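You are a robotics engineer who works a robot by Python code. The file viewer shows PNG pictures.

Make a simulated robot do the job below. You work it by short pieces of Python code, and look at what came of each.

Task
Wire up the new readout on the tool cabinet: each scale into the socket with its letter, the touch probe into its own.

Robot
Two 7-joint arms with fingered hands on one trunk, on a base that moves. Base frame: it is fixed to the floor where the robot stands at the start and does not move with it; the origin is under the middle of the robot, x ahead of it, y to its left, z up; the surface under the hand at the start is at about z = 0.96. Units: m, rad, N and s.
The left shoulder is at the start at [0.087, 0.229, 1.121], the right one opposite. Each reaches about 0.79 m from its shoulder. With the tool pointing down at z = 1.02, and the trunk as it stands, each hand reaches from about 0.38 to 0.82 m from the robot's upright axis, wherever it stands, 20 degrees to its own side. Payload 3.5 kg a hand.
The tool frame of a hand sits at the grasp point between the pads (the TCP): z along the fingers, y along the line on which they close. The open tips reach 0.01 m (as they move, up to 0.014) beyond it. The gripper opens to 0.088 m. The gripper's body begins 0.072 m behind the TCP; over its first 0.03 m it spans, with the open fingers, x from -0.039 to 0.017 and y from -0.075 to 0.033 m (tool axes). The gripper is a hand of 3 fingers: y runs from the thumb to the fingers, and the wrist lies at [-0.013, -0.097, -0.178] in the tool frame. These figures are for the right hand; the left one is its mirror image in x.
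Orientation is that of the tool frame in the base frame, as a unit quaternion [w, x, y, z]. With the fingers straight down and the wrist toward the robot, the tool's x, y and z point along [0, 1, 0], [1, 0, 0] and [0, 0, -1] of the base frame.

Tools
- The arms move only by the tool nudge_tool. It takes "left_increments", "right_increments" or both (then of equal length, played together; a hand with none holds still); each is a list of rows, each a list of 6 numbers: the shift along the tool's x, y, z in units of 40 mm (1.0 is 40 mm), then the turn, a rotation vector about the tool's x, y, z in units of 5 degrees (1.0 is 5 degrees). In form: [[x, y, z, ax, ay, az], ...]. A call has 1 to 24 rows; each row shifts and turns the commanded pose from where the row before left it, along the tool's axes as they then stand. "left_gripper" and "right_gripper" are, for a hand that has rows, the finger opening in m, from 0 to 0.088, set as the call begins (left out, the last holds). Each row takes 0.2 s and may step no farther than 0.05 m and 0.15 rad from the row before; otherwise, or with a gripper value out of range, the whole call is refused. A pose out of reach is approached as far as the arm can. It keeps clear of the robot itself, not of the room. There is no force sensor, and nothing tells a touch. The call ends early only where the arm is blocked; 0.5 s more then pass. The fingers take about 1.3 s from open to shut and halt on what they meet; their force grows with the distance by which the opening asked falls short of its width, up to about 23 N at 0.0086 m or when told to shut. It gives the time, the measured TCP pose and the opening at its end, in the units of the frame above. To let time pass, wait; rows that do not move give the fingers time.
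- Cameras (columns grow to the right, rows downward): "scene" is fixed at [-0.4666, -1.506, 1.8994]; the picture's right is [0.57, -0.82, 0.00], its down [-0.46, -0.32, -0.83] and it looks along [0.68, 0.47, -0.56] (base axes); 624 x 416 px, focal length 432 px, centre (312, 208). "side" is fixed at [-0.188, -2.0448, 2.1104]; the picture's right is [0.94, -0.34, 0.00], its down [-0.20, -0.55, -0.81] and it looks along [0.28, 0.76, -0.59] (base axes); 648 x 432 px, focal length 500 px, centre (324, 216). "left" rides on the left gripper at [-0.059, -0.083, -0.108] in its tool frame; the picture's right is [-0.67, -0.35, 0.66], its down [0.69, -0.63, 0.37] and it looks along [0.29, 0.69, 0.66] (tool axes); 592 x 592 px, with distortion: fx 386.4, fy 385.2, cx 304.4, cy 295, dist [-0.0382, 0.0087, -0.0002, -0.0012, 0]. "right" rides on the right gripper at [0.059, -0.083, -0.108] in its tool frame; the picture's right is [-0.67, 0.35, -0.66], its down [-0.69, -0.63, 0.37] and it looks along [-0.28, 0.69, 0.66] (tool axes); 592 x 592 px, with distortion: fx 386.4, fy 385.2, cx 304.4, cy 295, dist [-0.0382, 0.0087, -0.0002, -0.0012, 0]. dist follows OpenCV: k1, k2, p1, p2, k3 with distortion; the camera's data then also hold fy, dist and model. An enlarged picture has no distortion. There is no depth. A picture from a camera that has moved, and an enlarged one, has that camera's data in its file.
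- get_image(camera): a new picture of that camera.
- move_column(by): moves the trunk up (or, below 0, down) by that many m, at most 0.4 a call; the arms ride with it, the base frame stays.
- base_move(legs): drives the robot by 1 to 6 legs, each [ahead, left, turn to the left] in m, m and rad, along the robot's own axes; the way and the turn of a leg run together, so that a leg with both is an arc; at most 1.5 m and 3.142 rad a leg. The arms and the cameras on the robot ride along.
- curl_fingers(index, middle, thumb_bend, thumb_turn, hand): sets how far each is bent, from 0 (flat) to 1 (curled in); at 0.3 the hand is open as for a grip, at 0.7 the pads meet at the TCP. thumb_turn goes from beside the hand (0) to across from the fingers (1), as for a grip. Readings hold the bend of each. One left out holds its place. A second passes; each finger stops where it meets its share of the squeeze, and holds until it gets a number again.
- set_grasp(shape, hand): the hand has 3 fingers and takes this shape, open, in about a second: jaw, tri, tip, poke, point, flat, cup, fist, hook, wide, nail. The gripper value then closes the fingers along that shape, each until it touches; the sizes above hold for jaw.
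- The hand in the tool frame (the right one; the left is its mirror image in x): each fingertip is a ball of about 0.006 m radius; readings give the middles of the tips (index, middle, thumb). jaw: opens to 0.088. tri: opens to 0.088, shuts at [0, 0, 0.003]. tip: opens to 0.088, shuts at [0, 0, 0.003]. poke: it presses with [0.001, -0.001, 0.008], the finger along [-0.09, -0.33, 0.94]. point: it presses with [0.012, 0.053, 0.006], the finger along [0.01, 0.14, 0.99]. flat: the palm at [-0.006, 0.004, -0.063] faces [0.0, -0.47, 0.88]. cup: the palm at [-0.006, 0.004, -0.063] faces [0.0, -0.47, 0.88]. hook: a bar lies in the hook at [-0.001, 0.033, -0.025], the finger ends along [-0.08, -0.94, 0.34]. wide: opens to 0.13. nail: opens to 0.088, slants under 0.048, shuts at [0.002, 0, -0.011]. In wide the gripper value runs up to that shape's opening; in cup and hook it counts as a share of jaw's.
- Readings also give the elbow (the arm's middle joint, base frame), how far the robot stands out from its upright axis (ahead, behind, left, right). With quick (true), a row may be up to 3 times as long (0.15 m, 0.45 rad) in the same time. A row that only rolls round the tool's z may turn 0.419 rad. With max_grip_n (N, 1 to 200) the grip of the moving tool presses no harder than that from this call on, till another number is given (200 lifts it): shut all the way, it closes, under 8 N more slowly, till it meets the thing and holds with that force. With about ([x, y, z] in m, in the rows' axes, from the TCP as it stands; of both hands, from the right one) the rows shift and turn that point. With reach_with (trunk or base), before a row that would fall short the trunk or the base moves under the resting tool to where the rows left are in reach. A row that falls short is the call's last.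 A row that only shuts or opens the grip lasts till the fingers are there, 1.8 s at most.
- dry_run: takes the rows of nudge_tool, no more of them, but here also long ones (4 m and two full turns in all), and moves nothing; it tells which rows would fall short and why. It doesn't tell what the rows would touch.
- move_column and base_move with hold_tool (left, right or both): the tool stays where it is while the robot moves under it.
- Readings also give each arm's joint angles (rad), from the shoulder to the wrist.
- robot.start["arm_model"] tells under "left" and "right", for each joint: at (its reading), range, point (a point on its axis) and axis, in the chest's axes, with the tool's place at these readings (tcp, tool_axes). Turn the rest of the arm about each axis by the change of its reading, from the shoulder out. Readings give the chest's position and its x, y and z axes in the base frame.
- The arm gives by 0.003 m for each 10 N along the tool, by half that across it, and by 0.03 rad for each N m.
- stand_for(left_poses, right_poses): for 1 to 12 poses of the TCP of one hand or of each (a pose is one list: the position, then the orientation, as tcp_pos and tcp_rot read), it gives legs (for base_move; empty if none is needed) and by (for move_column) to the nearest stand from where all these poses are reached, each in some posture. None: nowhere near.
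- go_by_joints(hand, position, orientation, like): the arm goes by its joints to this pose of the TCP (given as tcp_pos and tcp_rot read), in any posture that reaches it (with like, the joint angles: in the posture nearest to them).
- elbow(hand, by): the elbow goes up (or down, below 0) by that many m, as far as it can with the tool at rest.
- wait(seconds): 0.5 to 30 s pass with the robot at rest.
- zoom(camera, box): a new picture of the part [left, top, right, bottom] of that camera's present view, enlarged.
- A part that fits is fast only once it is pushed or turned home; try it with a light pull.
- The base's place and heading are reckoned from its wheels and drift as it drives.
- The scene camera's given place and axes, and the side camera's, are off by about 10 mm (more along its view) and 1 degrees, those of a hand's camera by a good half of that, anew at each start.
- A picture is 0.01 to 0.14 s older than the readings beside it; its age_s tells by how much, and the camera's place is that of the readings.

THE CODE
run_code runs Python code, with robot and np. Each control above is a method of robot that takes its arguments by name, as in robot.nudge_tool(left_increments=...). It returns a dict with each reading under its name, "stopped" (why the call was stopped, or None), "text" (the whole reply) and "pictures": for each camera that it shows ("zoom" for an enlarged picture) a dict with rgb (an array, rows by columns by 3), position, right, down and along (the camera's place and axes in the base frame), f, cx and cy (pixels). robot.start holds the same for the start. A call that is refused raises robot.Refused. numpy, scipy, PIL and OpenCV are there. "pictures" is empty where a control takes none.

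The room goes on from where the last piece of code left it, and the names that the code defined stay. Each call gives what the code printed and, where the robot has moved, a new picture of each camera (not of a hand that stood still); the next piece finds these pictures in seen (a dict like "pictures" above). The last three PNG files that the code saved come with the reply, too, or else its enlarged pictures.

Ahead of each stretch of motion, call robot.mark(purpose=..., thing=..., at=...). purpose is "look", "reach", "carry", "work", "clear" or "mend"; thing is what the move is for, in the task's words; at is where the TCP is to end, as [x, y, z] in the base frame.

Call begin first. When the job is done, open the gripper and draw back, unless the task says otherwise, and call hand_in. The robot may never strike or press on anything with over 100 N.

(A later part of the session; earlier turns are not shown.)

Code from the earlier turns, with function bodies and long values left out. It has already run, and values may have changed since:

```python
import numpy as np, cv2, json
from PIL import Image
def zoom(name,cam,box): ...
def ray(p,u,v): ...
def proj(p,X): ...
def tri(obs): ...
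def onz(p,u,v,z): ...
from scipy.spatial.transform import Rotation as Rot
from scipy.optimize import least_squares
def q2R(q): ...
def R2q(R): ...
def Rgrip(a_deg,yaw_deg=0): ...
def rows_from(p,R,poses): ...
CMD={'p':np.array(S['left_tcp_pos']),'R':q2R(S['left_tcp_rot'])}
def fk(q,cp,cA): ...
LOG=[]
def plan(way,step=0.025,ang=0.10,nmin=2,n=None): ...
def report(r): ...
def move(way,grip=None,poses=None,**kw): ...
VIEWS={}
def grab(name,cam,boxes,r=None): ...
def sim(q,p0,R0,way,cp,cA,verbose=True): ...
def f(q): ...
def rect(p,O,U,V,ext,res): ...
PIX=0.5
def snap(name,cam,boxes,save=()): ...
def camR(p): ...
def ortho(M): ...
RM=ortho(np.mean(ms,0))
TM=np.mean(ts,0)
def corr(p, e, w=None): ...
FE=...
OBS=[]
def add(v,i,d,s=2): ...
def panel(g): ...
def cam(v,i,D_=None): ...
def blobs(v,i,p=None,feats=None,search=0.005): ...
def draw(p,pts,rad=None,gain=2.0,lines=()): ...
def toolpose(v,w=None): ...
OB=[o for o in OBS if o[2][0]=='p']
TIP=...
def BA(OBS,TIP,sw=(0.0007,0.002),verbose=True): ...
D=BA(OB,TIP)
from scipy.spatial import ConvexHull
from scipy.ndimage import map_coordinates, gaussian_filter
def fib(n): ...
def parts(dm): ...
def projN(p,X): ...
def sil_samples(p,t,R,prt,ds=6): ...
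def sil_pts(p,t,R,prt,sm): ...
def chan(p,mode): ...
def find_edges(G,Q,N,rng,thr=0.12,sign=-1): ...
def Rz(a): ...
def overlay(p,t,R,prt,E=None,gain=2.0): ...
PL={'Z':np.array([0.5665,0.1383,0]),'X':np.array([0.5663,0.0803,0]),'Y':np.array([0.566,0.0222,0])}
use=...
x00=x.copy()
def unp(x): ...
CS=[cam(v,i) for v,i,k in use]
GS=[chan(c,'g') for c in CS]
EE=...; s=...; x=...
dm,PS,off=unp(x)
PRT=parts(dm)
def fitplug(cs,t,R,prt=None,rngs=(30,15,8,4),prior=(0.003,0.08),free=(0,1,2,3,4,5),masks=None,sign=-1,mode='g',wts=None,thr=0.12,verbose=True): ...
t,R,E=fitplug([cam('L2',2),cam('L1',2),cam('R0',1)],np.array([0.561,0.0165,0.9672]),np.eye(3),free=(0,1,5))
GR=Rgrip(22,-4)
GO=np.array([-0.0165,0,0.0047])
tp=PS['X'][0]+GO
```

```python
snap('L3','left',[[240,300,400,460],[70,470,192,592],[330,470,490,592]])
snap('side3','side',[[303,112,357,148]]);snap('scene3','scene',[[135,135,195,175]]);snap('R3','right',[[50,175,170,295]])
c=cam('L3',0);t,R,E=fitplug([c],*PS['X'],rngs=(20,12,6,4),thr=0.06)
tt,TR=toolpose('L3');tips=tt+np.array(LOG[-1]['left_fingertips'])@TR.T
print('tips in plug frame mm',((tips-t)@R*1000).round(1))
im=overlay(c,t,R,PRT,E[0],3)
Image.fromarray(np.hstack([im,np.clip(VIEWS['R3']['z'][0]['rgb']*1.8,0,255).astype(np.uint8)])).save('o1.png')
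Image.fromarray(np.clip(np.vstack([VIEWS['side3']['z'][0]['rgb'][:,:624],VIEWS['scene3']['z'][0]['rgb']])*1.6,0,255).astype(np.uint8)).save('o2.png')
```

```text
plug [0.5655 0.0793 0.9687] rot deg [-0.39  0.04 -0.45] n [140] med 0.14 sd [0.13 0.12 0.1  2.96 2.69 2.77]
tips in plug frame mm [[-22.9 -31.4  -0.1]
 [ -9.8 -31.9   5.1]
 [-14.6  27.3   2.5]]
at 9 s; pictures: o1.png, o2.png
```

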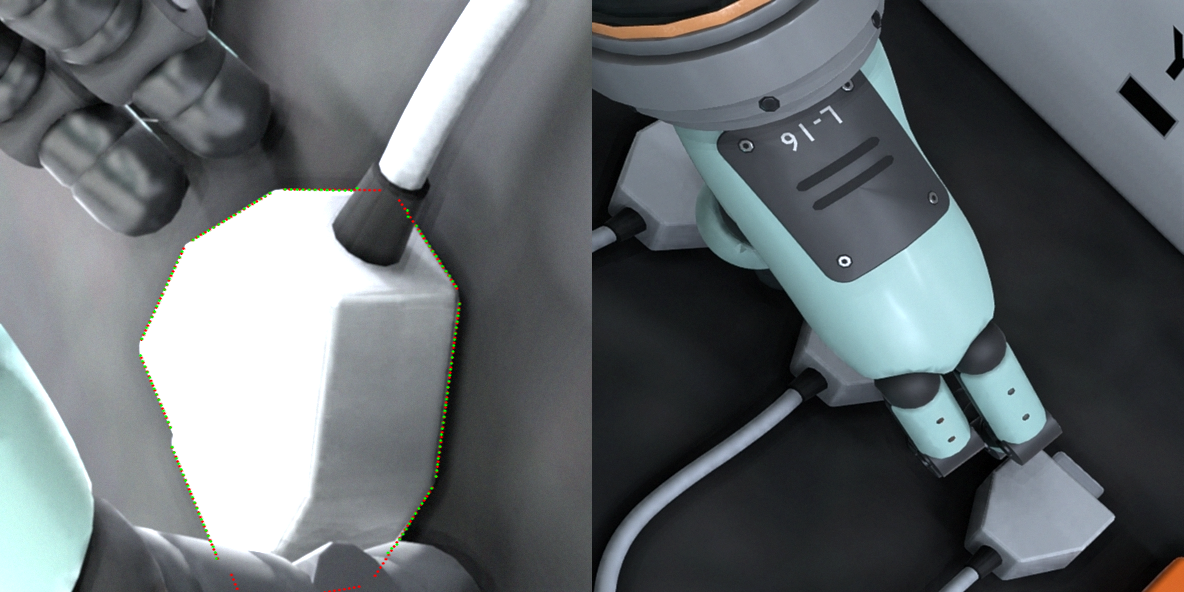

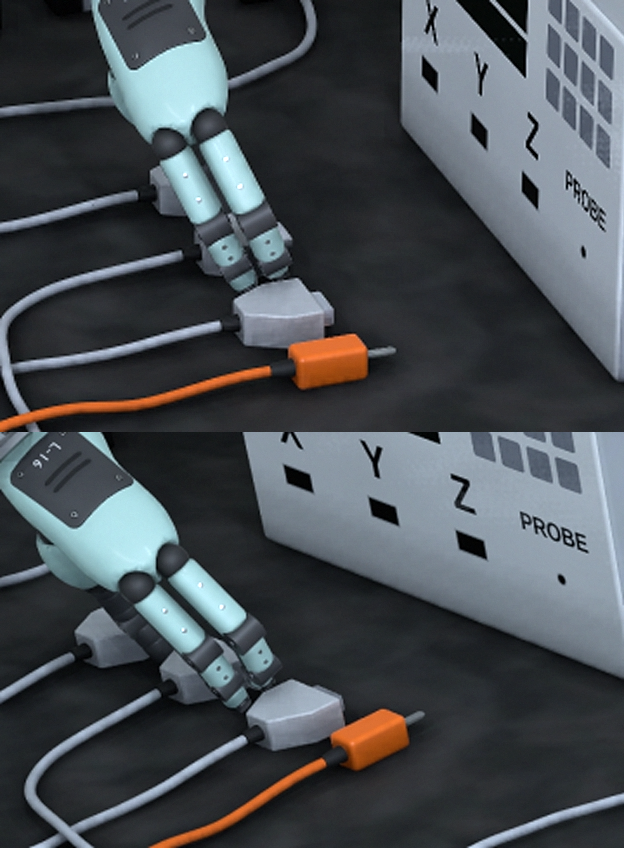

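```python
for v in ('L0','L1','L2','L3'):
    rr=VIEWS[v]['r'];t_,R_=toolpose(v);R2=q2R(rr['left_tcp_rot']);pic=VIEWS[v]['full']
    print(v,t_,rr['left_tcp_pos'],((t_-rr['left_tcp_pos'])*1000).round(1),np.degrees(Rot.from_matrix(R_@R2.T).as_rotvec()).round(2),(R_.T@(pic['position']-rr['left_tcp_pos'])*1000).round(1),[np.abs(z['position']-pic['position']).max() for z in VIEWS[v]['z']])
print(np.degrees(Rot.from_matrix(toolpose('L3')[1]@CMD['R'].T).as_rotvec()))
for v in ('R0','R2','R3'): print(VIEWS[v]['full']['position'],VIEWS[v]['full']['along'],VIEWS[v]['r']['right_tcp_pos'])
c=cam('L3',1);print(blobs('L3',1))
Image.fromarray(np.hstack([draw(cam('L3',0),tips,0.006,3),draw(cam('L3',1),[D['X']['sX'],D['X']['sY'],D['X']['sZ']],None,3)])).save('o1.png')
```

```text
L0 [0.4356 0.2289 1.3754] [0.4358, 0.2282, 1.3755] [-0.2  0.7 -0.1] [ 0.08 -0.04 -0.1 ] [ -58.7  -84.3 -108. ] [np.float64(0.0), np.float64(0.0)]
L1 [0.5042 0.124  1.1912] [0.5044, 0.1235, 1.1916] [-0.2  0.5 -0.4] [-0.1   0.07 -0.03] [ -59.3  -84.7 -107.7] [np.float64(0.0), np.float64(0.0), np.float64(0.0), np.float64(0.0)]
L2 [0.5354 0.0788 1.0766] [0.5363, 0.0794, 1.0764] [-0.9 -0.6  0.2] [ 0.02 -0.04  0.14] [ -60.1  -83.6 -108.6] [np.float64(0.0), np.float64(0.0), np.float64(0.0), np.float64(0.0), np.float64(0.0)]
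L3 [0.5479 0.0773 0.9738] [0.5491, 0.0793, 0.9717] [-1.2 -2.   2.1] [-0.01 -0.12 -0.21] [ -59.5  -82.1 -110.4] [np.float64(0.0), np.float64(0.0), np.float64(0.0)]
[-0.0773 -0.2631 -0.0789]
[ 0.2538 -0.0067  1.4519] [ 0.6925 -0.2854 -0.6625] [0.3352, -0.0672, 1.3452]
[ 0.2538 -0.0067  1.4523] [ 0.692  -0.2856 -0.663 ] [0.3367, -0.0665, 1.3442]
[ 0.2537 -0.0066  1.4523] [ 0.6921 -0.2856 -0.6629] [0.3367, -0.0664, 1.3442]
[]
at 9 s; pictures: o1.png
```

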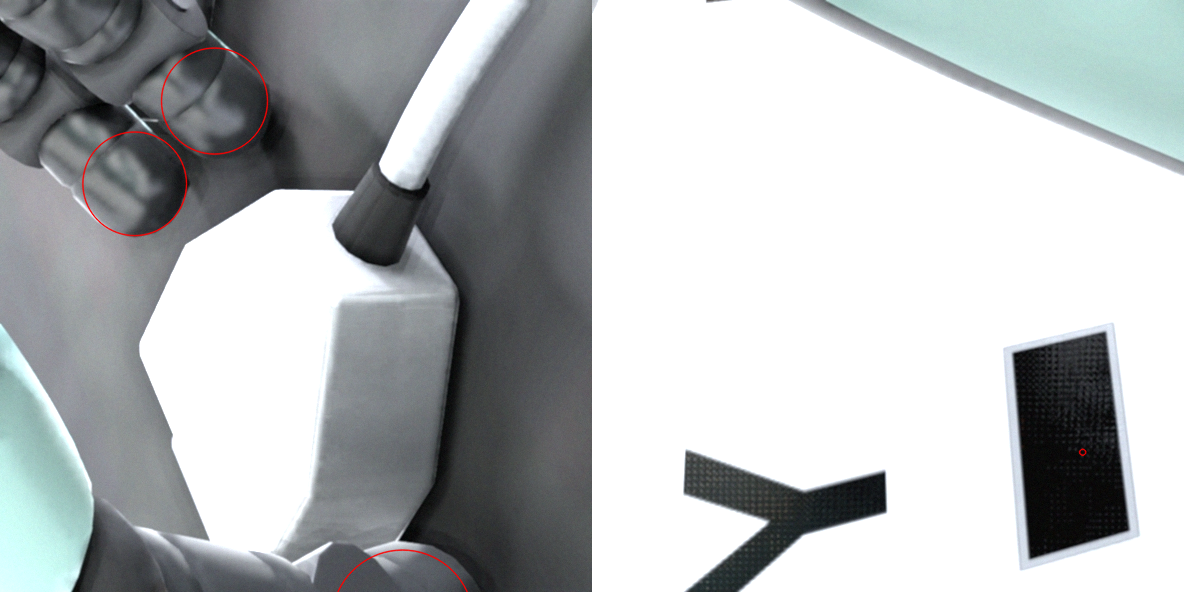

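```python
r=move([(CMD['p']+[0.0011,0.0015,-0.0004],GR)],n=1)
def hold(n=1): return [(CMD['p'].copy(),CMD['R'].copy())]*n
r=move(None,poses=hold(1),grip=0.0)
snap('L4','left',[[240,300,400,460],[70,470,192,592],[330,470,490,592]])
c=cam('L4',0);t,R,E=fitplug([c],*PS['X'],rngs=(30,20,12,6,4),thr=0.06)
tt,TR=toolpose('L4');tips=tt+np.array(LOG[-1]['left_fingertips'])@TR.T
print(tt,'tips in plug frame mm',((tips-t)@R*1000).round(1))
Image.fromarray(np.hstack([overlay(c,t,R,PRT,E[0],2),draw(c,tips,0.006,2)])).save('o1.png')
```

```text
t 9.9 stopped None tcp [0.5509 0.0808 0.9719] err mm [-0.6 -0.8  0.4] rot err deg [-0.07 -0.15  0.13] w 0.0465
 elbow [0.3333, 0.4165, 1.15] q [1.698, 1.124, -1.293, 1.813, 2.077, -0.948, -0.504] chest [0.0359, 0.0006, 1.0918] [0.9773, -0.0001, -0.212] base [-0.0029, -0.0013, 0.002]
 tips rel [[-5.6, -29.3, -5.0], [7.5, -29.8, 0.2], [3.0, 29.5, -2.8]] bend [0.49, 0.49, 0.48, 1.0]
t 11.2 stopped None tcp [0.5509 0.0806 0.972 ] err mm [-0.6 -1.   0.5] rot err deg [-0.07 -0.15  0.13] w 0.0269
 elbow [0.3333, 0.4165, 1.15] q [1.7, 1.124, -1.293, 1.813, 2.077, -0.948, -0.504] chest [0.0358, 0.0005, 1.0918] [0.9773, -0.0001, -0.2119] base [-0.0029, -0.0013, 0.002]
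 tips rel [[-4.6, -17.0, -4.3], [8.7, -19.4, 1.7], [2.8, 20.1, -1.8]] bend [0.6, 0.58, 0.57, 1.0]
plug [0.5662 0.0817 0.9676] rot deg [ 1.3  -0.51  0.82] n [125] med 0.16 sd [0.21 0.21 0.18 4.63 3.79 3.34]
[0.5489 0.0799 0.9721] tips in plug frame mm [[-22.2 -18.5   0.8]
 [ -8.9 -21.    6.8]
 [-14.1  18.5   2.4]]
at 11 s; pictures: scene, left, side, o1.png
```

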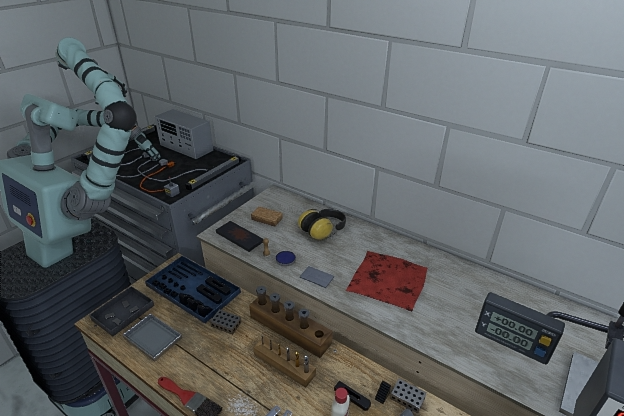

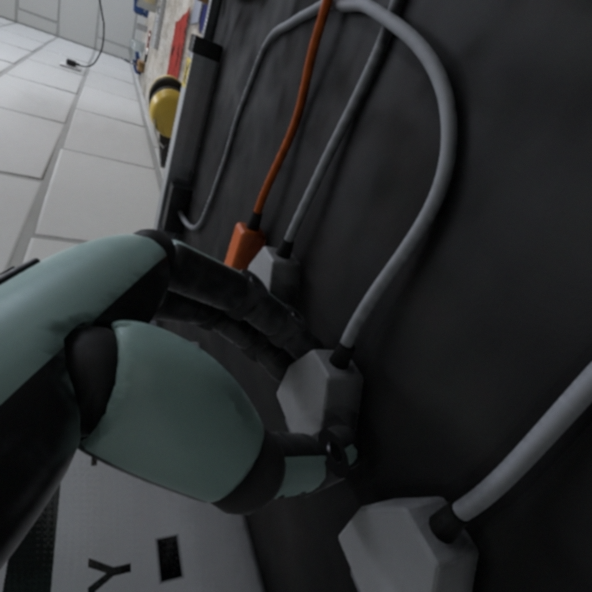

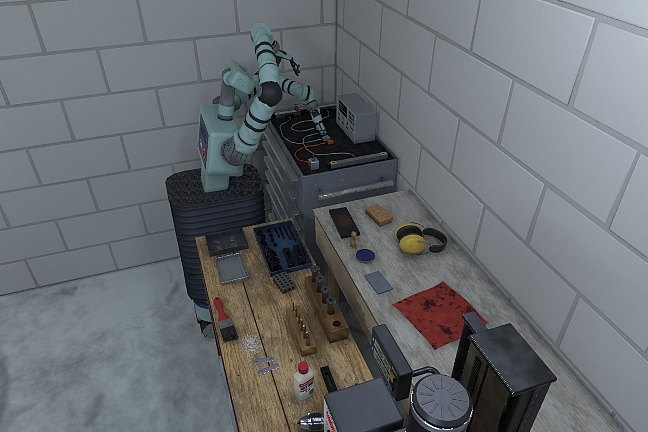

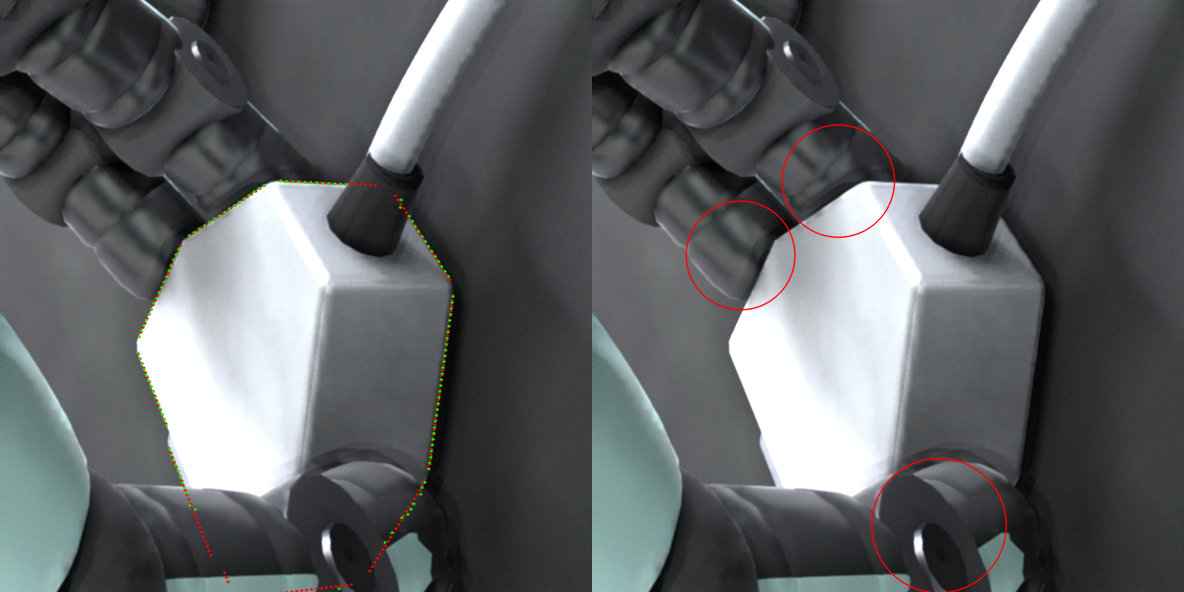

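```python
SK={k:D['X']['s'+k].copy() for k in 'XYZP'};print(SK)
off=CMD['p']-t
tp=SK['X']+[-0.022,0,0]+off
robot.mark(purpose='carry',thing="X scale's plug",at=[float(v) for v in SK['X']+off])
p0=CMD['p'].copy()
r=move([(p0+[0.003,0,0.02],GR),(p0+[0.04,0.012,0.036],GR),(tp,GR)],step=0.011)
```

```text
{'X': array([0.6582, 0.1384, 1.0021]), 'Y': array([0.6582, 0.0803, 1.0021]), 'Z': array([0.6582, 0.0222, 1.0021]), 'P': array([ 0.6582, -0.0358,  1.0021])}
t 14.5 stopped None tcp [0.6194 0.1379 1.0071] err mm [-2.1 -0.4  1.1] rot err deg [-0.07 -0.15  0.13] w 0.0218
 elbow [0.3385, 0.4071, 1.1462] q [1.691, 1.086, -1.203, 1.447, 2.361, -1.189, -0.784] chest [0.0357, -0.0001, 1.0921] [0.9774, -0.0001, -0.2113] base [-0.0029, -0.0013, 0.002]
 tips rel [[-3.7, -15.8, -4.6], [9.2, -19.4, 1.0], [2.3, 18.7, -1.7]] bend [0.61, 0.58, 0.58, 1.0]
at 15 s; pictures: scene, left, side
```

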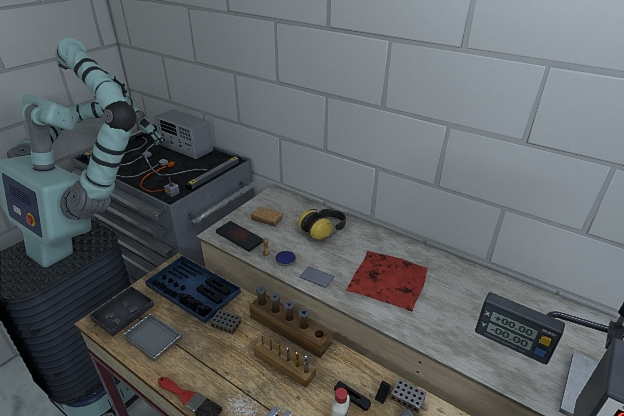

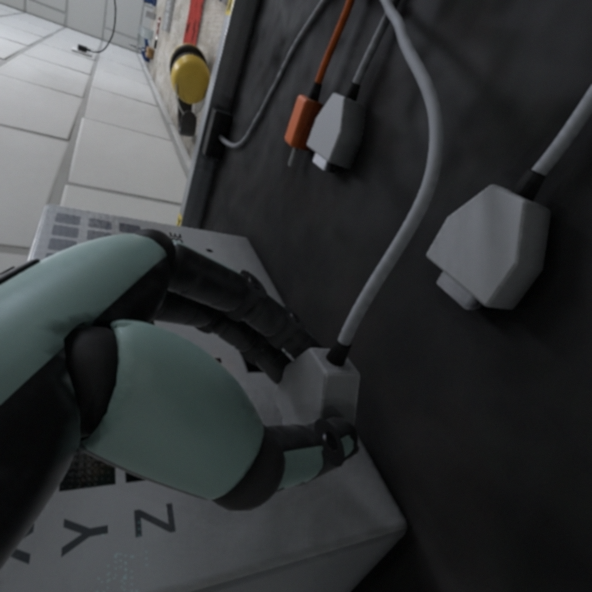

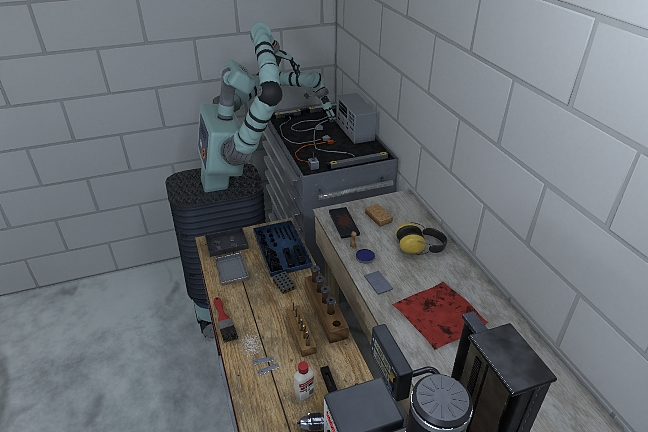

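```python
snap('L5','left',[[240,300,400,460],[40,450,182,592],[415,170,565,320],[270,80,370,180],[170,200,270,300],[50,170,170,290]])
snap('side5','side',[[312,102,366,138]]);snap('scene5','scene',[[140,122,200,162]]);snap('R5','right',[[70,110,190,230]])
def localize(v,plugs=(),blob_idx=(),feats=None,prior=(0.0012,0.003),skip=(),verbose=True):
    V=VIEWS[v];w=np.zeros(6);e=D['e'][V['cam']];B=[]
    for it,rng in enumerate((25,12,6,4)):
        if it in (0,2):
            B=[]
            for i in blob_idx:
                for k,uv,sz,df in blobs(v,i,corr(V['z'][i],e,w),feats,0.006):
                    if k in skip: continue
                    if k in AREA and abs(sz[2]/AREA[k]-1)>0.12: continue
                    B.append((i,k,uv))
        EE=[]
        for i,(t,R) in plugs:
            c=corr(V['z'][i],e,w);sm=sil_samples(c,t,R,PRT);Q,N=sil_pts(c,t,R,PRT,sm);E,ok=find_edges(chan(c,'g'),Q,N,rng,0.06);EE.append((sm[ok],E[ok]))
        def res(w):
            r=[w[:3]/prior[0],w[3:]/prior[1]]
            for i,k,uv in B: r.append((proj(corr(V['z'][i],e,w),D['X'][k])-uv)/0.5)
            for (i,(t,R)),(sm,E) in zip(plugs,EE):
                Q,N=sil_pts(corr(V['z'][i],e,w),t,R,PRT,sm);r.append(((Q-E)*N).sum(1)/3)
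            return np.concatenate(r)
        s=least_squares(res,w,x_scale=0.001,loss='soft_l1');w=s.x
    D['w'][v]=w
    if verbose: print(v,'w',(w*1000).round(2),'sd',(np.sqrt(np.diag(np.linalg.inv(s.jac.T@s.jac)))*1000).round(2),[(k,(proj(corr(V['z'][i],e,w),D['X'][k])-uv).round(1).tolist()) for i,k,uv in B],'edge med',np.median(np.abs(s.fun[6+2*len(B):]))*3 if plugs else '')
    return w
AREA={}
for i in (0,1):
    for k,uv,sz,df in blobs('L1',i): AREA[k]=sz[2]
print(AREA)
localize('L5',[(2,PS['Z']),(3,PS['Y'])],(1,4,5))
c=cam('L5',0);t4,R4=t,R;tt5,TR5=toolpose('L5',D['w']['L5']);ti=tt5+(t4-tt)
t,R,E=fitplug([c],ti,R4,rngs=(30,20,12,6,4),thr=0.04,sign=0)
tips=tt5+np.array(LOG[-1]['left_fingertips'])@TR5.T
print(tt5,'tips in plug frame mm',((tips-t)@R*1000).round(1))
Image.fromarray(np.hstack([overlay(c,t,R,PRT,E[0],2.5),overlay(corr(VIEWS['R5']['z'][0],D['e']['right'],D['w']['R2']),t,R,PRT,None,1.6)])).save('o1.png')
Image.fromarray(np.vstack([overlay(corr(VIEWS['side5']['z'][0],D['e']['side']),t,R,PRT,None,1.6)[:,:624],overlay(corr(VIEWS['scene5']['z'][0],D['e']['scene']),t,R,PRT,None,1.6)])).save('o2.png')
```

```text
{'sZ': np.float64(163.08), 'sP': np.float64(15.4), 'lZ': np.float64(95.3), 'k00': np.float64(195.68), 'k01': np.float64(195.58), 'k02': np.float64(195.35), 'k10': np.float64(195.74), 'k11': np.float64(195.16), 'k12': np.float64(195.06), 'k20': np.float64(195.72), 'k21': np.float64(195.27), 'k22': np.float64(194.79), 'k30': np.float64(195.5), 'k31': np.float64(195.34), 'k32': np.float64(195.13), 'sX': np.float64(164.19), 'sY': np.float64(163.31), 'lX': np.float64(103.64), 'lY': np.float64(79.39), 'mX': np.float64(54.23), 'mY': np.float64(41.12), 'mZ': np.float64(50.42)}
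L5 w [ 0.5  -0.21  0.32  0.   -3.31 -0.59] sd [0.03 0.04 0.03 0.36 0.57 0.27] [('mY', [0.1, -2.8]), ('sP', [1.5, -0.1]), ('k31', [-0.6, -0.2])] edge med 0.2606595184772715
plug [0.6376 0.1388 1.0046] rot deg [ 1.44 -1.93  4.4 ] n [140] med 0.37 sd [0.17 0.16 0.13 3.91 4.01 4.45]
[0.6199 0.1369 1.0081] tips in plug frame mm [[-22.7 -16.    0. ]
 [-10.  -20.4   5.4]
 [-14.   18.    1.9]]
at 15 s; pictures: o1.png, o2.png
```

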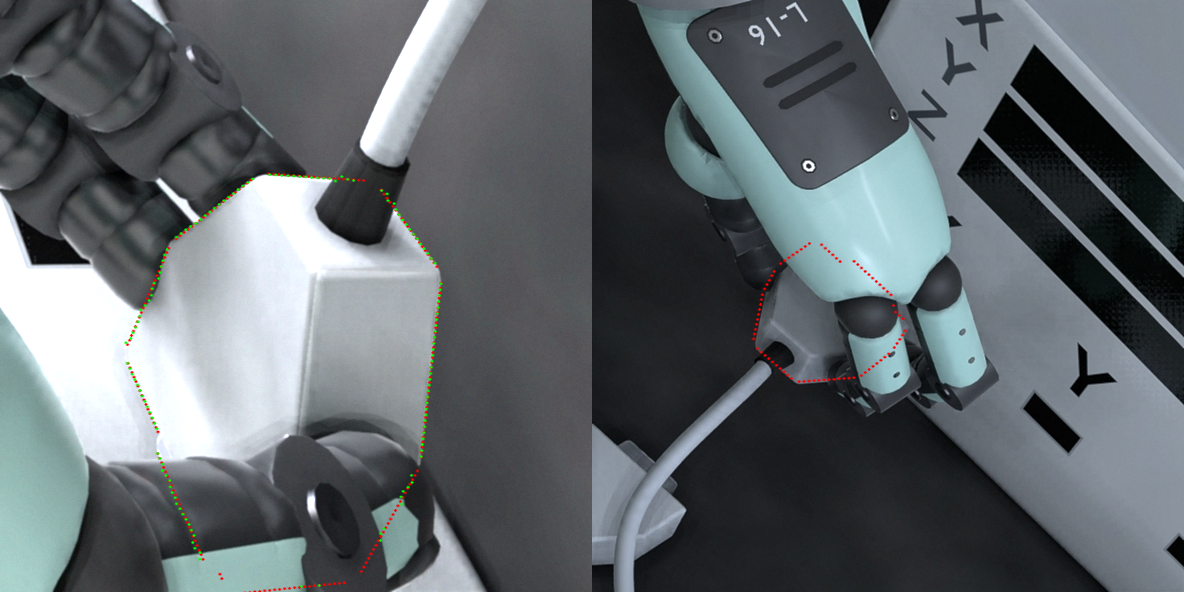

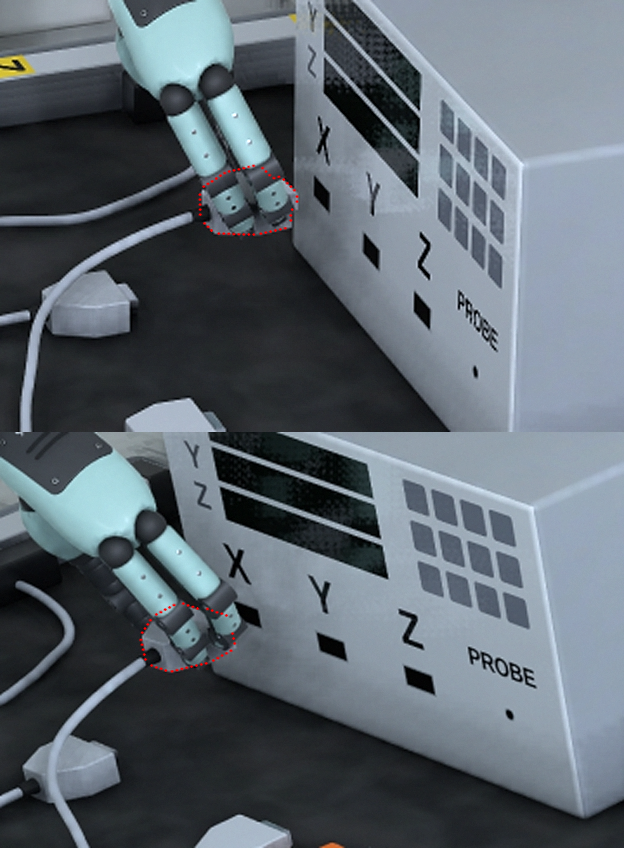

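```python
snap('R5','right',[[70,110,190,230],[160,170,308,318]])
localize('R5',(),(0,1),skip=('mZ','mY','mX'))
cR=cam('R5',0)
mR=lambda Q:(Q[:,0]<240)&(Q[:,1]>275)&~((Q[:,0]<195)&(Q[:,1]>345))
t2,R2,E=fitplug([c,cR],t,R,rngs=(8,6,4),thr=0.05,sign=0,masks=[lambda Q:Q[:,1]<450,mR],wts=[1,2])
t1,R1,E1=fitplug([c],t,R,rngs=(8,6,4),thr=0.05,sign=0,masks=[lambda Q:Q[:,1]<450])
Image.fromarray(np.hstack([overlay(c,t2,R2,PRT,E[0],2.0),overlay(cR,t2,R2,PRT,E[1],2)])).save('o1.png')
```

```text
R5 w [-0.24  0.27  0.19 -0.03 -0.18 -0.46] sd [0.73 0.67 0.54 1.07 1.64 1.49] [('sY', [0.2, 0.0]), ('lY', [-0.2, -0.2]), ('sZ', [0.2, 0.1]), ('sP', [0.1, 0.1]), ('lZ', [-0.2, -0.0]), ('k00', [-0.0, -0.1]), ('k01', [-0.1, 0.0]), ('k02', [-0.0, -0.0]), ('k10', [0.1, -0.0]), ('k11', [-0.0, 0.0]), ('k12', [0.0, 0.1]), ('k20', [0.0, 0.1]), ('k21', [0.0, -0.0]), ('k22', [-0.0, 0.1]), ('k30', [0.0, -0.0]), ('k31', [-0.0, 0.0]), ('k32', [-0.1, 0.0])] edge med 
plug [0.638  0.1383 1.0042] rot deg [ 0.83 -2.16  4.51] n [105, 20] med 0.29 sd [0.04 0.08 0.06 4.44 3.25 4.31]
plug [0.6375 0.1389 1.0046] rot deg [ 1.38 -1.63  4.34] n [105] med 0.31 sd [0.27 0.26 0.22 6.11 5.81 5.  ]
at 15 s; pictures: o1.png
```

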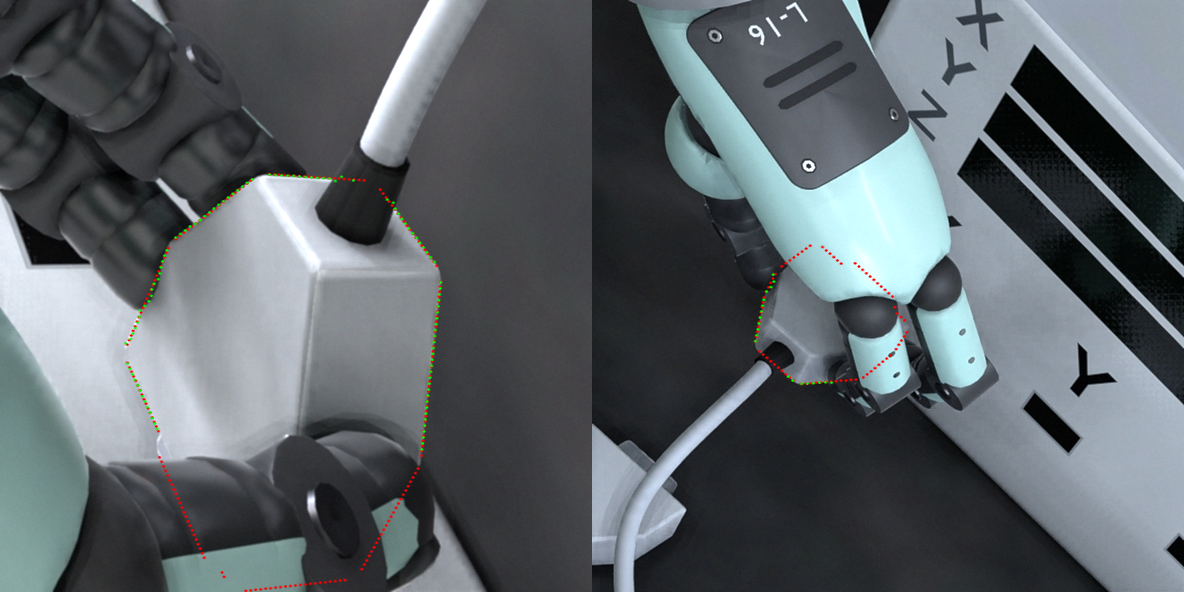

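```python
def to_plug(t,R,td,Rd=np.eye(3)):
    dR=Rd@R.T; return (td+dR@(CMD['p']-t),dR@CMD['R'])
t=(t1+2*t2)/3;R=ortho(R1+R2)
pose=to_plug(t,R,SK['X']+[-0.0092,0,0]);print(pose[0])
r=move([pose],n=5)
def meas(n,k,t0,R0,lboxes,rboxes,plugs,bl,mR=None,skip=(),mL=lambda Q:Q[:,1]<450):
    v='L'+n;snap(v,'left',lboxes);localize(v,plugs,bl,skip=skip)
    c=cam(v,0);t1,R1,E=fitplug([c],t0,R0,rngs=(25,15,8,6,4),thr=0.05,sign=0,masks=[mL])
    tt,TR=toolpose(v,D['w'][v]);print('tool',tt,'tips in plug frame',((tt+np.array(LOG[-1]['left_fingertips'])@TR.T-t1)@R1*1000).round(1).tolist())
    print('face - socket mm',((t1-SK[k])*1000).round(2),'nose',((t1+R1@[0.006,0,0]-SK[k])*1000).round(2))
    v='R'+n;snap(v,'right',rboxes);localize(v,(),range(len(rboxes)),skip=('mZ','mY','mX'),verbose=False)
    cR=cam(v,0)
    Image.fromarray(np.hstack([overlay(c,t1,R1,PRT,E[0],2.0),overlay(cR,t1,R1,PRT,None,2)])).save('o1.png')
    return t1,R1,c,cR
def boxaround(camname,X,half):
    p=corr(robot.get_image(camera=camname)['pictures'][camname],D['e'][camname]);u,v=proj(p,X);h,w=p['rgb'].shape[:2]
    hx=half;hy=half*h/w
    u=np.clip(u,hx,w-hx);v=np.clip(v,hy,h-hy);return [u-hx,v-hy,u+hx,v+hy]
LB=[240,300,400,460]
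t,R,c,cR=meas('6','X',SK['X']+[-0.0092,0,0],np.eye(3),[LB,boxaround('left',D['X']['mY'],75),boxaround('left',PS['Z'][0]-[.013,0,0],75),boxaround('left',PS['Y'][0]-[.013,0,0],50),boxaround('left',SK['P'],50),boxaround('left',D['X']['k31'],60)],[[70,110,190,230],[160,170,308,318]],[(2,PS['Z']),(3,PS['Y'])],(1,4,5))
```

```text
[0.6328 0.1394 1.0043]
t 15.9 stopped None tcp [0.6322 0.1387 1.0056] err mm [-0.6 -0.7  1.3] rot err deg [-0.3   0.07  0.43] w 0.0216
 elbow [0.3529, 0.3926, 1.1351] q [1.674, 1.021, -1.168, 1.295, 2.485, -1.311, -0.897] chest [0.0358, -0.0002, 1.0921] [0.9774, -0.0001, -0.2114] base [-0.0029, -0.0013, 0.002]
 tips rel [[-5.0, -15.6, -4.1], [7.8, -20.0, 1.2], [5.0, 18.6, -2.7]] bend [0.61, 0.58, 0.6, 1.0]
L6 w [ 0.75 -0.92  0.77  0.39 -1.69 -0.34] sd [0.03 0.05 0.1  0.58 0.36 0.27] [('sP', [1.3, -0.3]), ('k10', [-0.0, -0.1]), ('k20', [0.3, -0.2]), ('k30', [0.1, 0.2]), ('k31', [-0.6, -0.6])] edge med 0.256833554687351
plug [0.6501 0.1386 1.0019] rot deg [ 0.1  -0.01 -1.98] n [104] med 0.38 sd [0.27 0.31 0.25 7.12 6.31 5.12]
tool [0.6317 0.1385 1.0059] tips in plug frame [[-22.9, -16.4, -0.1], [-10.0, -20.4, 5.3], [-13.9, 18.1, 1.3]]
face - socket mm [-8.11  0.23 -0.25] nose [-2.11  0.02 -0.25]
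at 16 s; pictures: scene, left, side, o1.png
```

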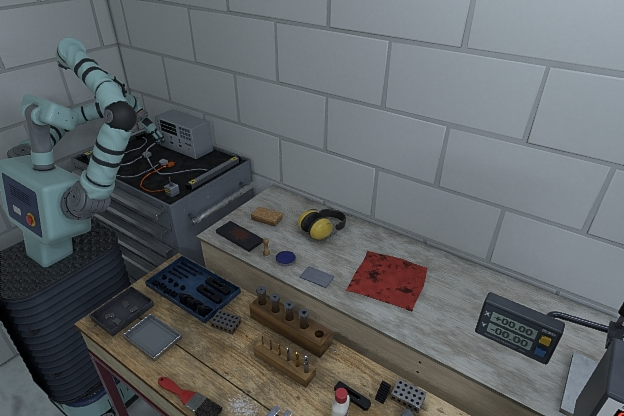

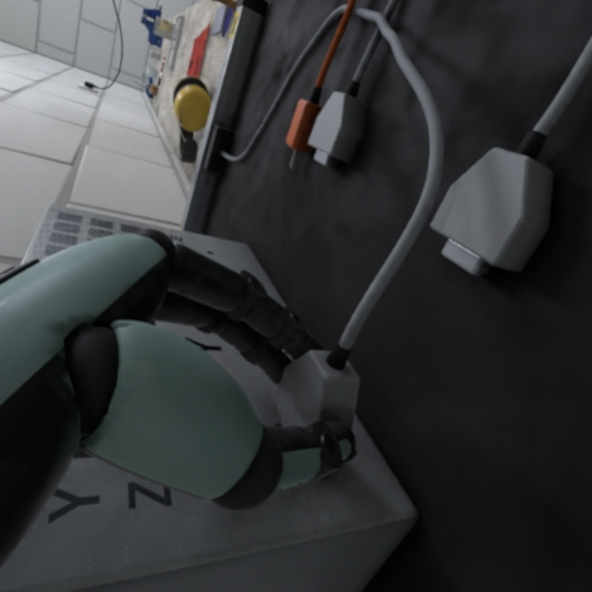

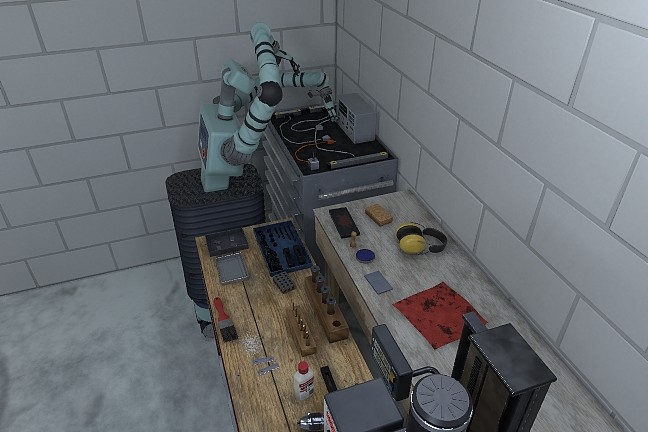

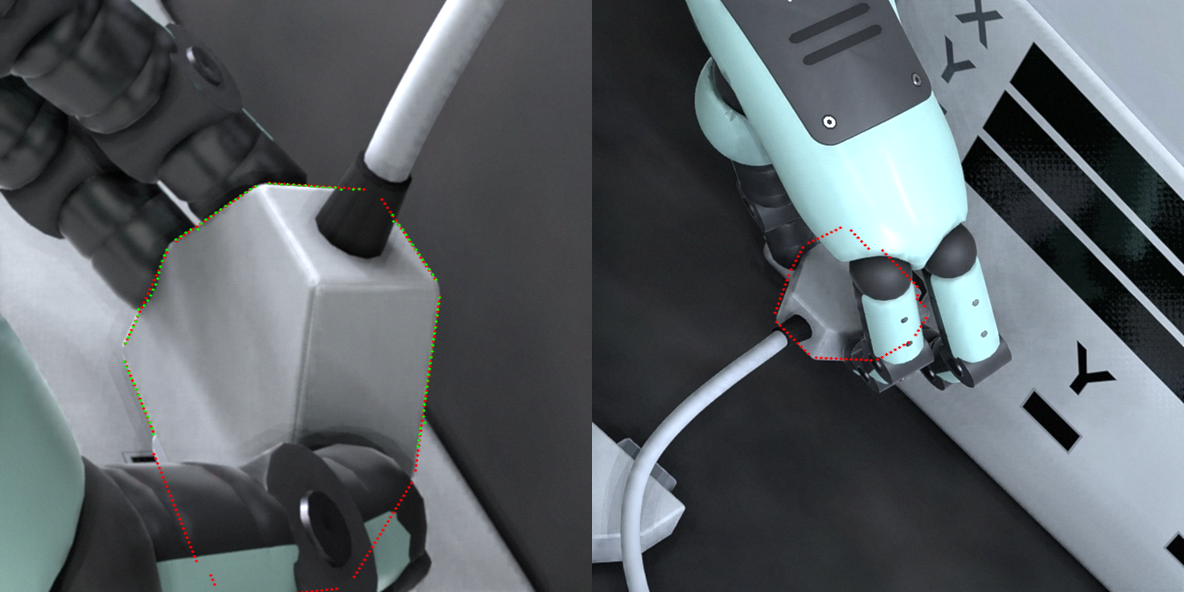

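```python
def sock_lines(k,hw=0.0091,hh=0.00455):
    C=[SK[k]+[0,a*hw,b*hh] for a,b in ((1,1),(1,-1),(-1,-1),(-1,1))];return [(C[i],C[(i+1)%4]) for i in range(4)]
z=robot.zoom(camera='left',box=[255,385,315,445])['pictures']['zoom'];cz=corr(z,D['e']['left'],D['w']['L6'])
q=dict(cz);q['rgb']=draw(cz,[],lines=sock_lines('X'),gain=2.2)
mR=lambda Q:(Q[:,0]<270)&(Q[:,1]>250)&~((Q[:,0]<222)&(Q[:,1]>322))
t2,R2,E=fitplug([c,cR],t,R,rngs=(8,6,4),thr=0.05,sign=0,masks=[lambda Q:Q[:,1]<450,mR],wts=[1,2]);print((t2-SK['X'])*1000)
Image.fromarray(np.hstack([overlay(q,t,R,PRT,None,1),np.clip(z['rgb']*2.2,0,255).astype(np.uint8)])).save('o1.png')
```

```text
plug [0.6505 0.1381 1.0016] rot deg [-0.19 -0.48 -1.7 ] n [103, 21] med 0.37 sd [0.05 0.07 0.08 5.17 4.3  3.63]
[-7.7097 -0.2176 -0.5809]
at 16 s; pictures: o1.png
```

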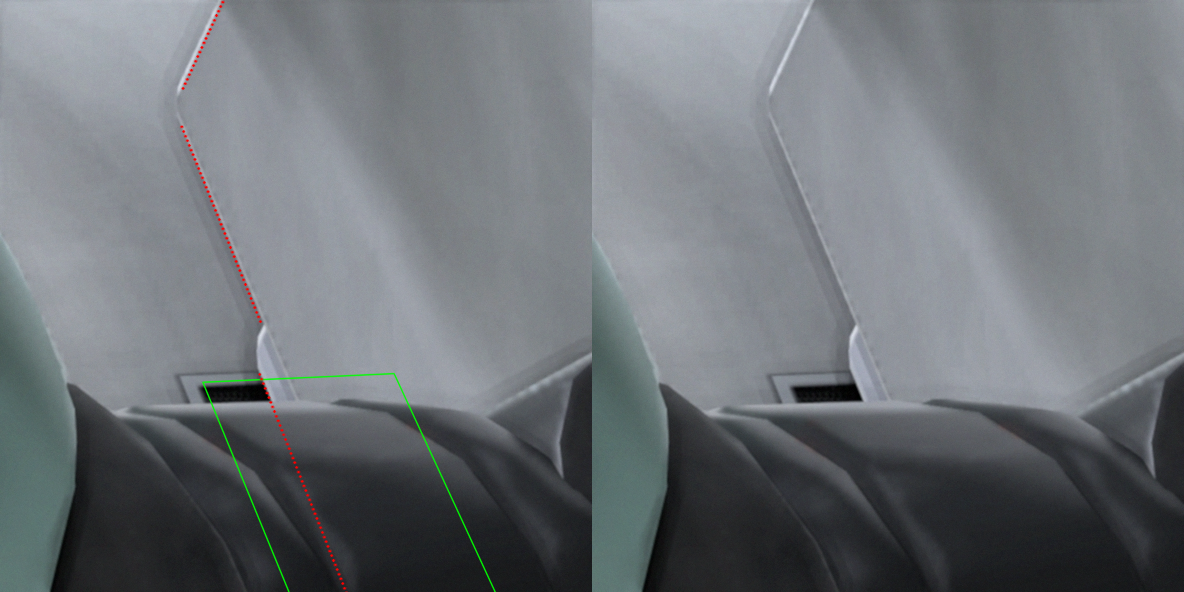

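```python
t=(t+t2)/2;R=ortho(R+R2)
Rd=Rz(np.radians(-0.4))
robot.mark(purpose='work',thing="X scale's plug into socket X",at=[float(v) for v in to_plug(t,R,SK['X'],Rd)[0]])
poses=[to_plug(t,R,SK['X']+[d,0,0],Rd) for d in (-0.0072,-0.0055,-0.0035,-0.0015,0.0005,0.002)]
r=move(None,poses=poses)
def bxs(): return [LB,boxaround('left',D['X']['mY'],75),boxaround('left',PS['Z'][0]-[.013,0,0],75),boxaround('left',PS['Y'][0]-[.013,0,0],50),boxaround('left',SK['P'],50),boxaround('left',D['X']['k31'],60)]
t,R,c,cR=meas('7','X',SK['X']+[-0.001,0,0],np.eye(3),bxs(),[[70,110,190,230],[160,170,308,318]],[(2,PS['Z']),(3,PS['Y'])],(1,4,5))
```

```text
t 17.6 stopped None tcp [0.6378 0.1372 1.0071] err mm [-4.9 -1.8  2.3] rot err deg [ 0.14  0.16 -0.35] w 0.0216
 elbow [0.3555, 0.3814, 1.1415] q [1.696, 0.988, -1.194, 1.234, 2.501, -1.321, -0.901] chest [0.0336, -0.0001, 1.0941] [0.9784, 0.0, -0.2068] base [-0.003, -0.0013, 0.002]
 tips rel [[-5.0, -16.3, -4.5], [8.1, -19.1, 1.1], [3.1, 19.5, -3.6]] bend [0.61, 0.59, 0.59, 1.0]
L7 w [ 1.19 -0.23  0.52  0.59 -2.55  0.38] sd [0.03 0.05 0.1  0.58 0.35 0.27] [('sP', [0.9, -0.2]), ('k10', [0.1, -0.2]), ('k20', [0.5, 0.2]), ('k21', [-1.5, -0.5]), ('k30', [0.3, 0.3]), ('k31', [-0.4, -0.5]), ('k32', [0.4, -0.7])] edge med 0.2501983426312668
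plug [0.6539 0.138  1.0027] rot deg [-1.43  2.39  0.42] n [105] med 0.35 sd [0.25 0.31 0.23 6.58 5.75 4.57]
tool [0.6373 0.1371 1.0082] tips in plug frame [[-21.8, -17.0, -0.3], [-8.9, -20.0, 5.7], [-13.4, 18.7, 1.8]]
face - socket mm [-4.3  -0.39  0.58] nose [ 1.69 -0.35  0.33]
at 18 s; pictures: scene, left, side, o1.png
```

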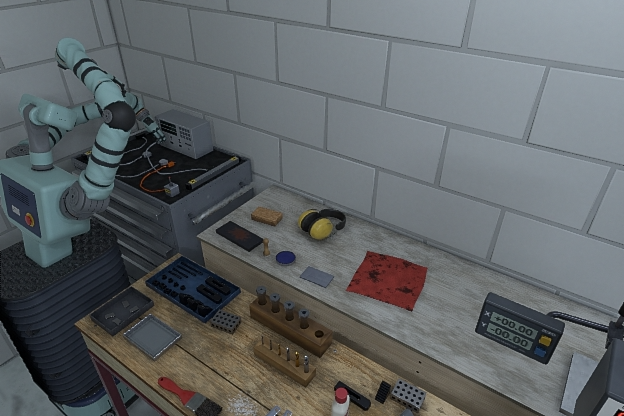

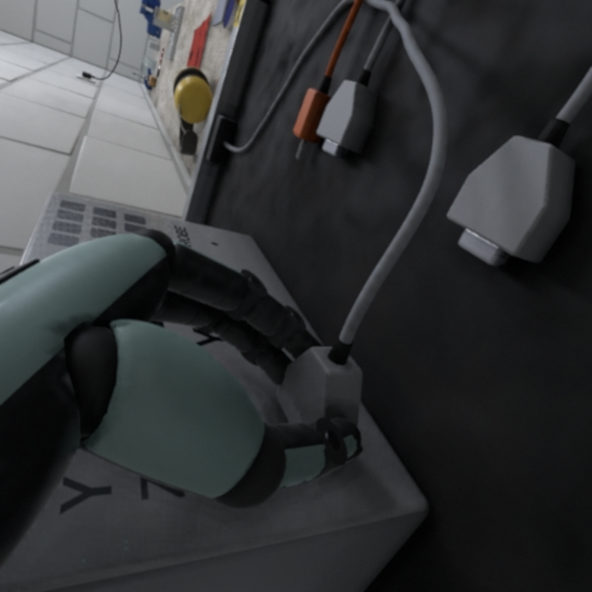

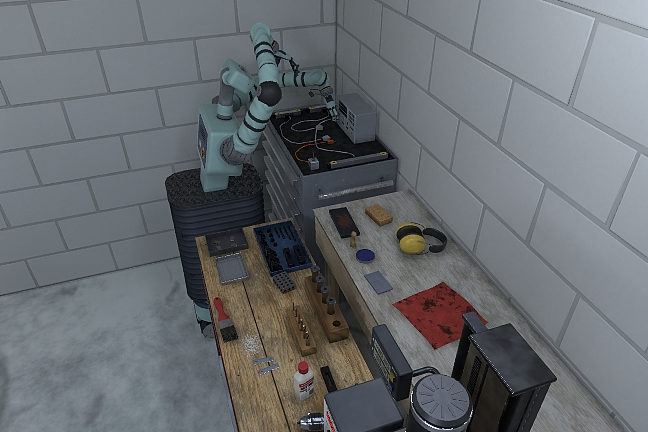

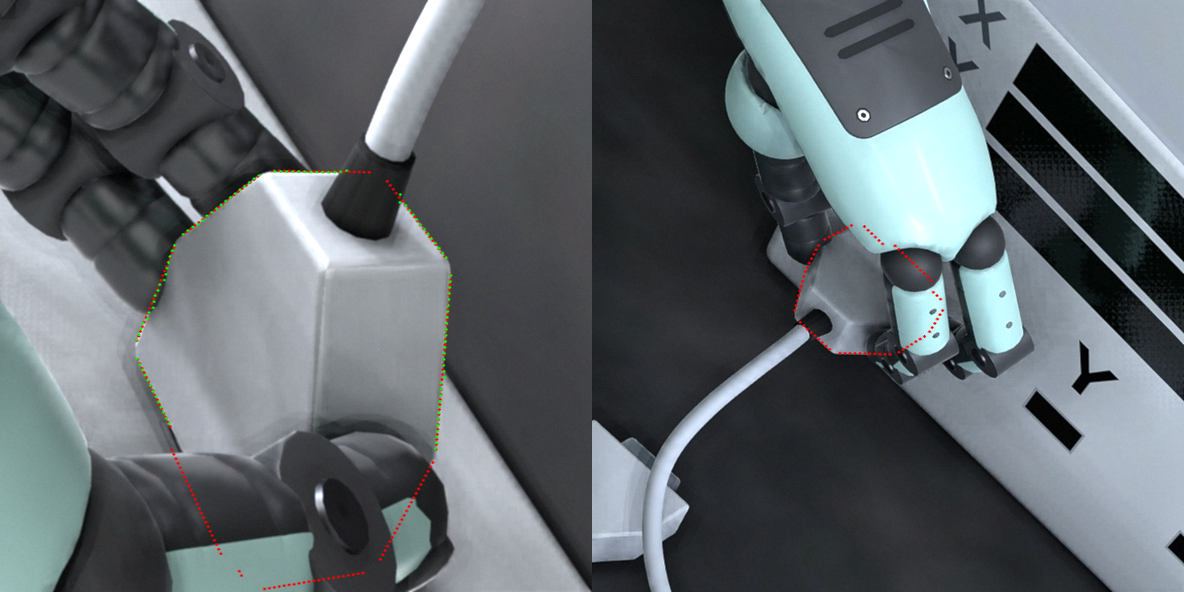

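```python
a=robot.zoom(camera='side',box=[300,75,381,129])['pictures']['zoom'];b=robot.zoom(camera='scene',box=[120,95,210,155])['pictures']['zoom']
Image.fromarray(np.clip(np.vstack([a['rgb'][:,:624],b['rgb']])*1.5,0,255).astype(np.uint8)).save('o2.png')
z=robot.zoom(camera='left',box=[255,370,325,440])['pictures']['zoom'];cz=corr(z,D['e']['left'],D['w']['L7'])
q=dict(cz);q['rgb']=draw(cz,[],lines=sock_lines('X'),gain=2.2)
Image.fromarray(np.hstack([overlay(q,t,R,PRT,None,1),np.clip(z['rgb']*2.2,0,255).astype(np.uint8)])).save('o1.png')
z=robot.zoom(camera='right',box=[40,40,220,220])['pictures']['zoom'];z2=robot.zoom(camera='left',box=[0,300,292,592])['pictures']['zoom']
Image.fromarray(np.clip(np.hstack([z['rgb'],z2['rgb']])*1.6,0,255).astype(np.uint8)).save('o3.png')
```

```text
at 18 s; pictures: o2.png, o1.png, o3.png
```

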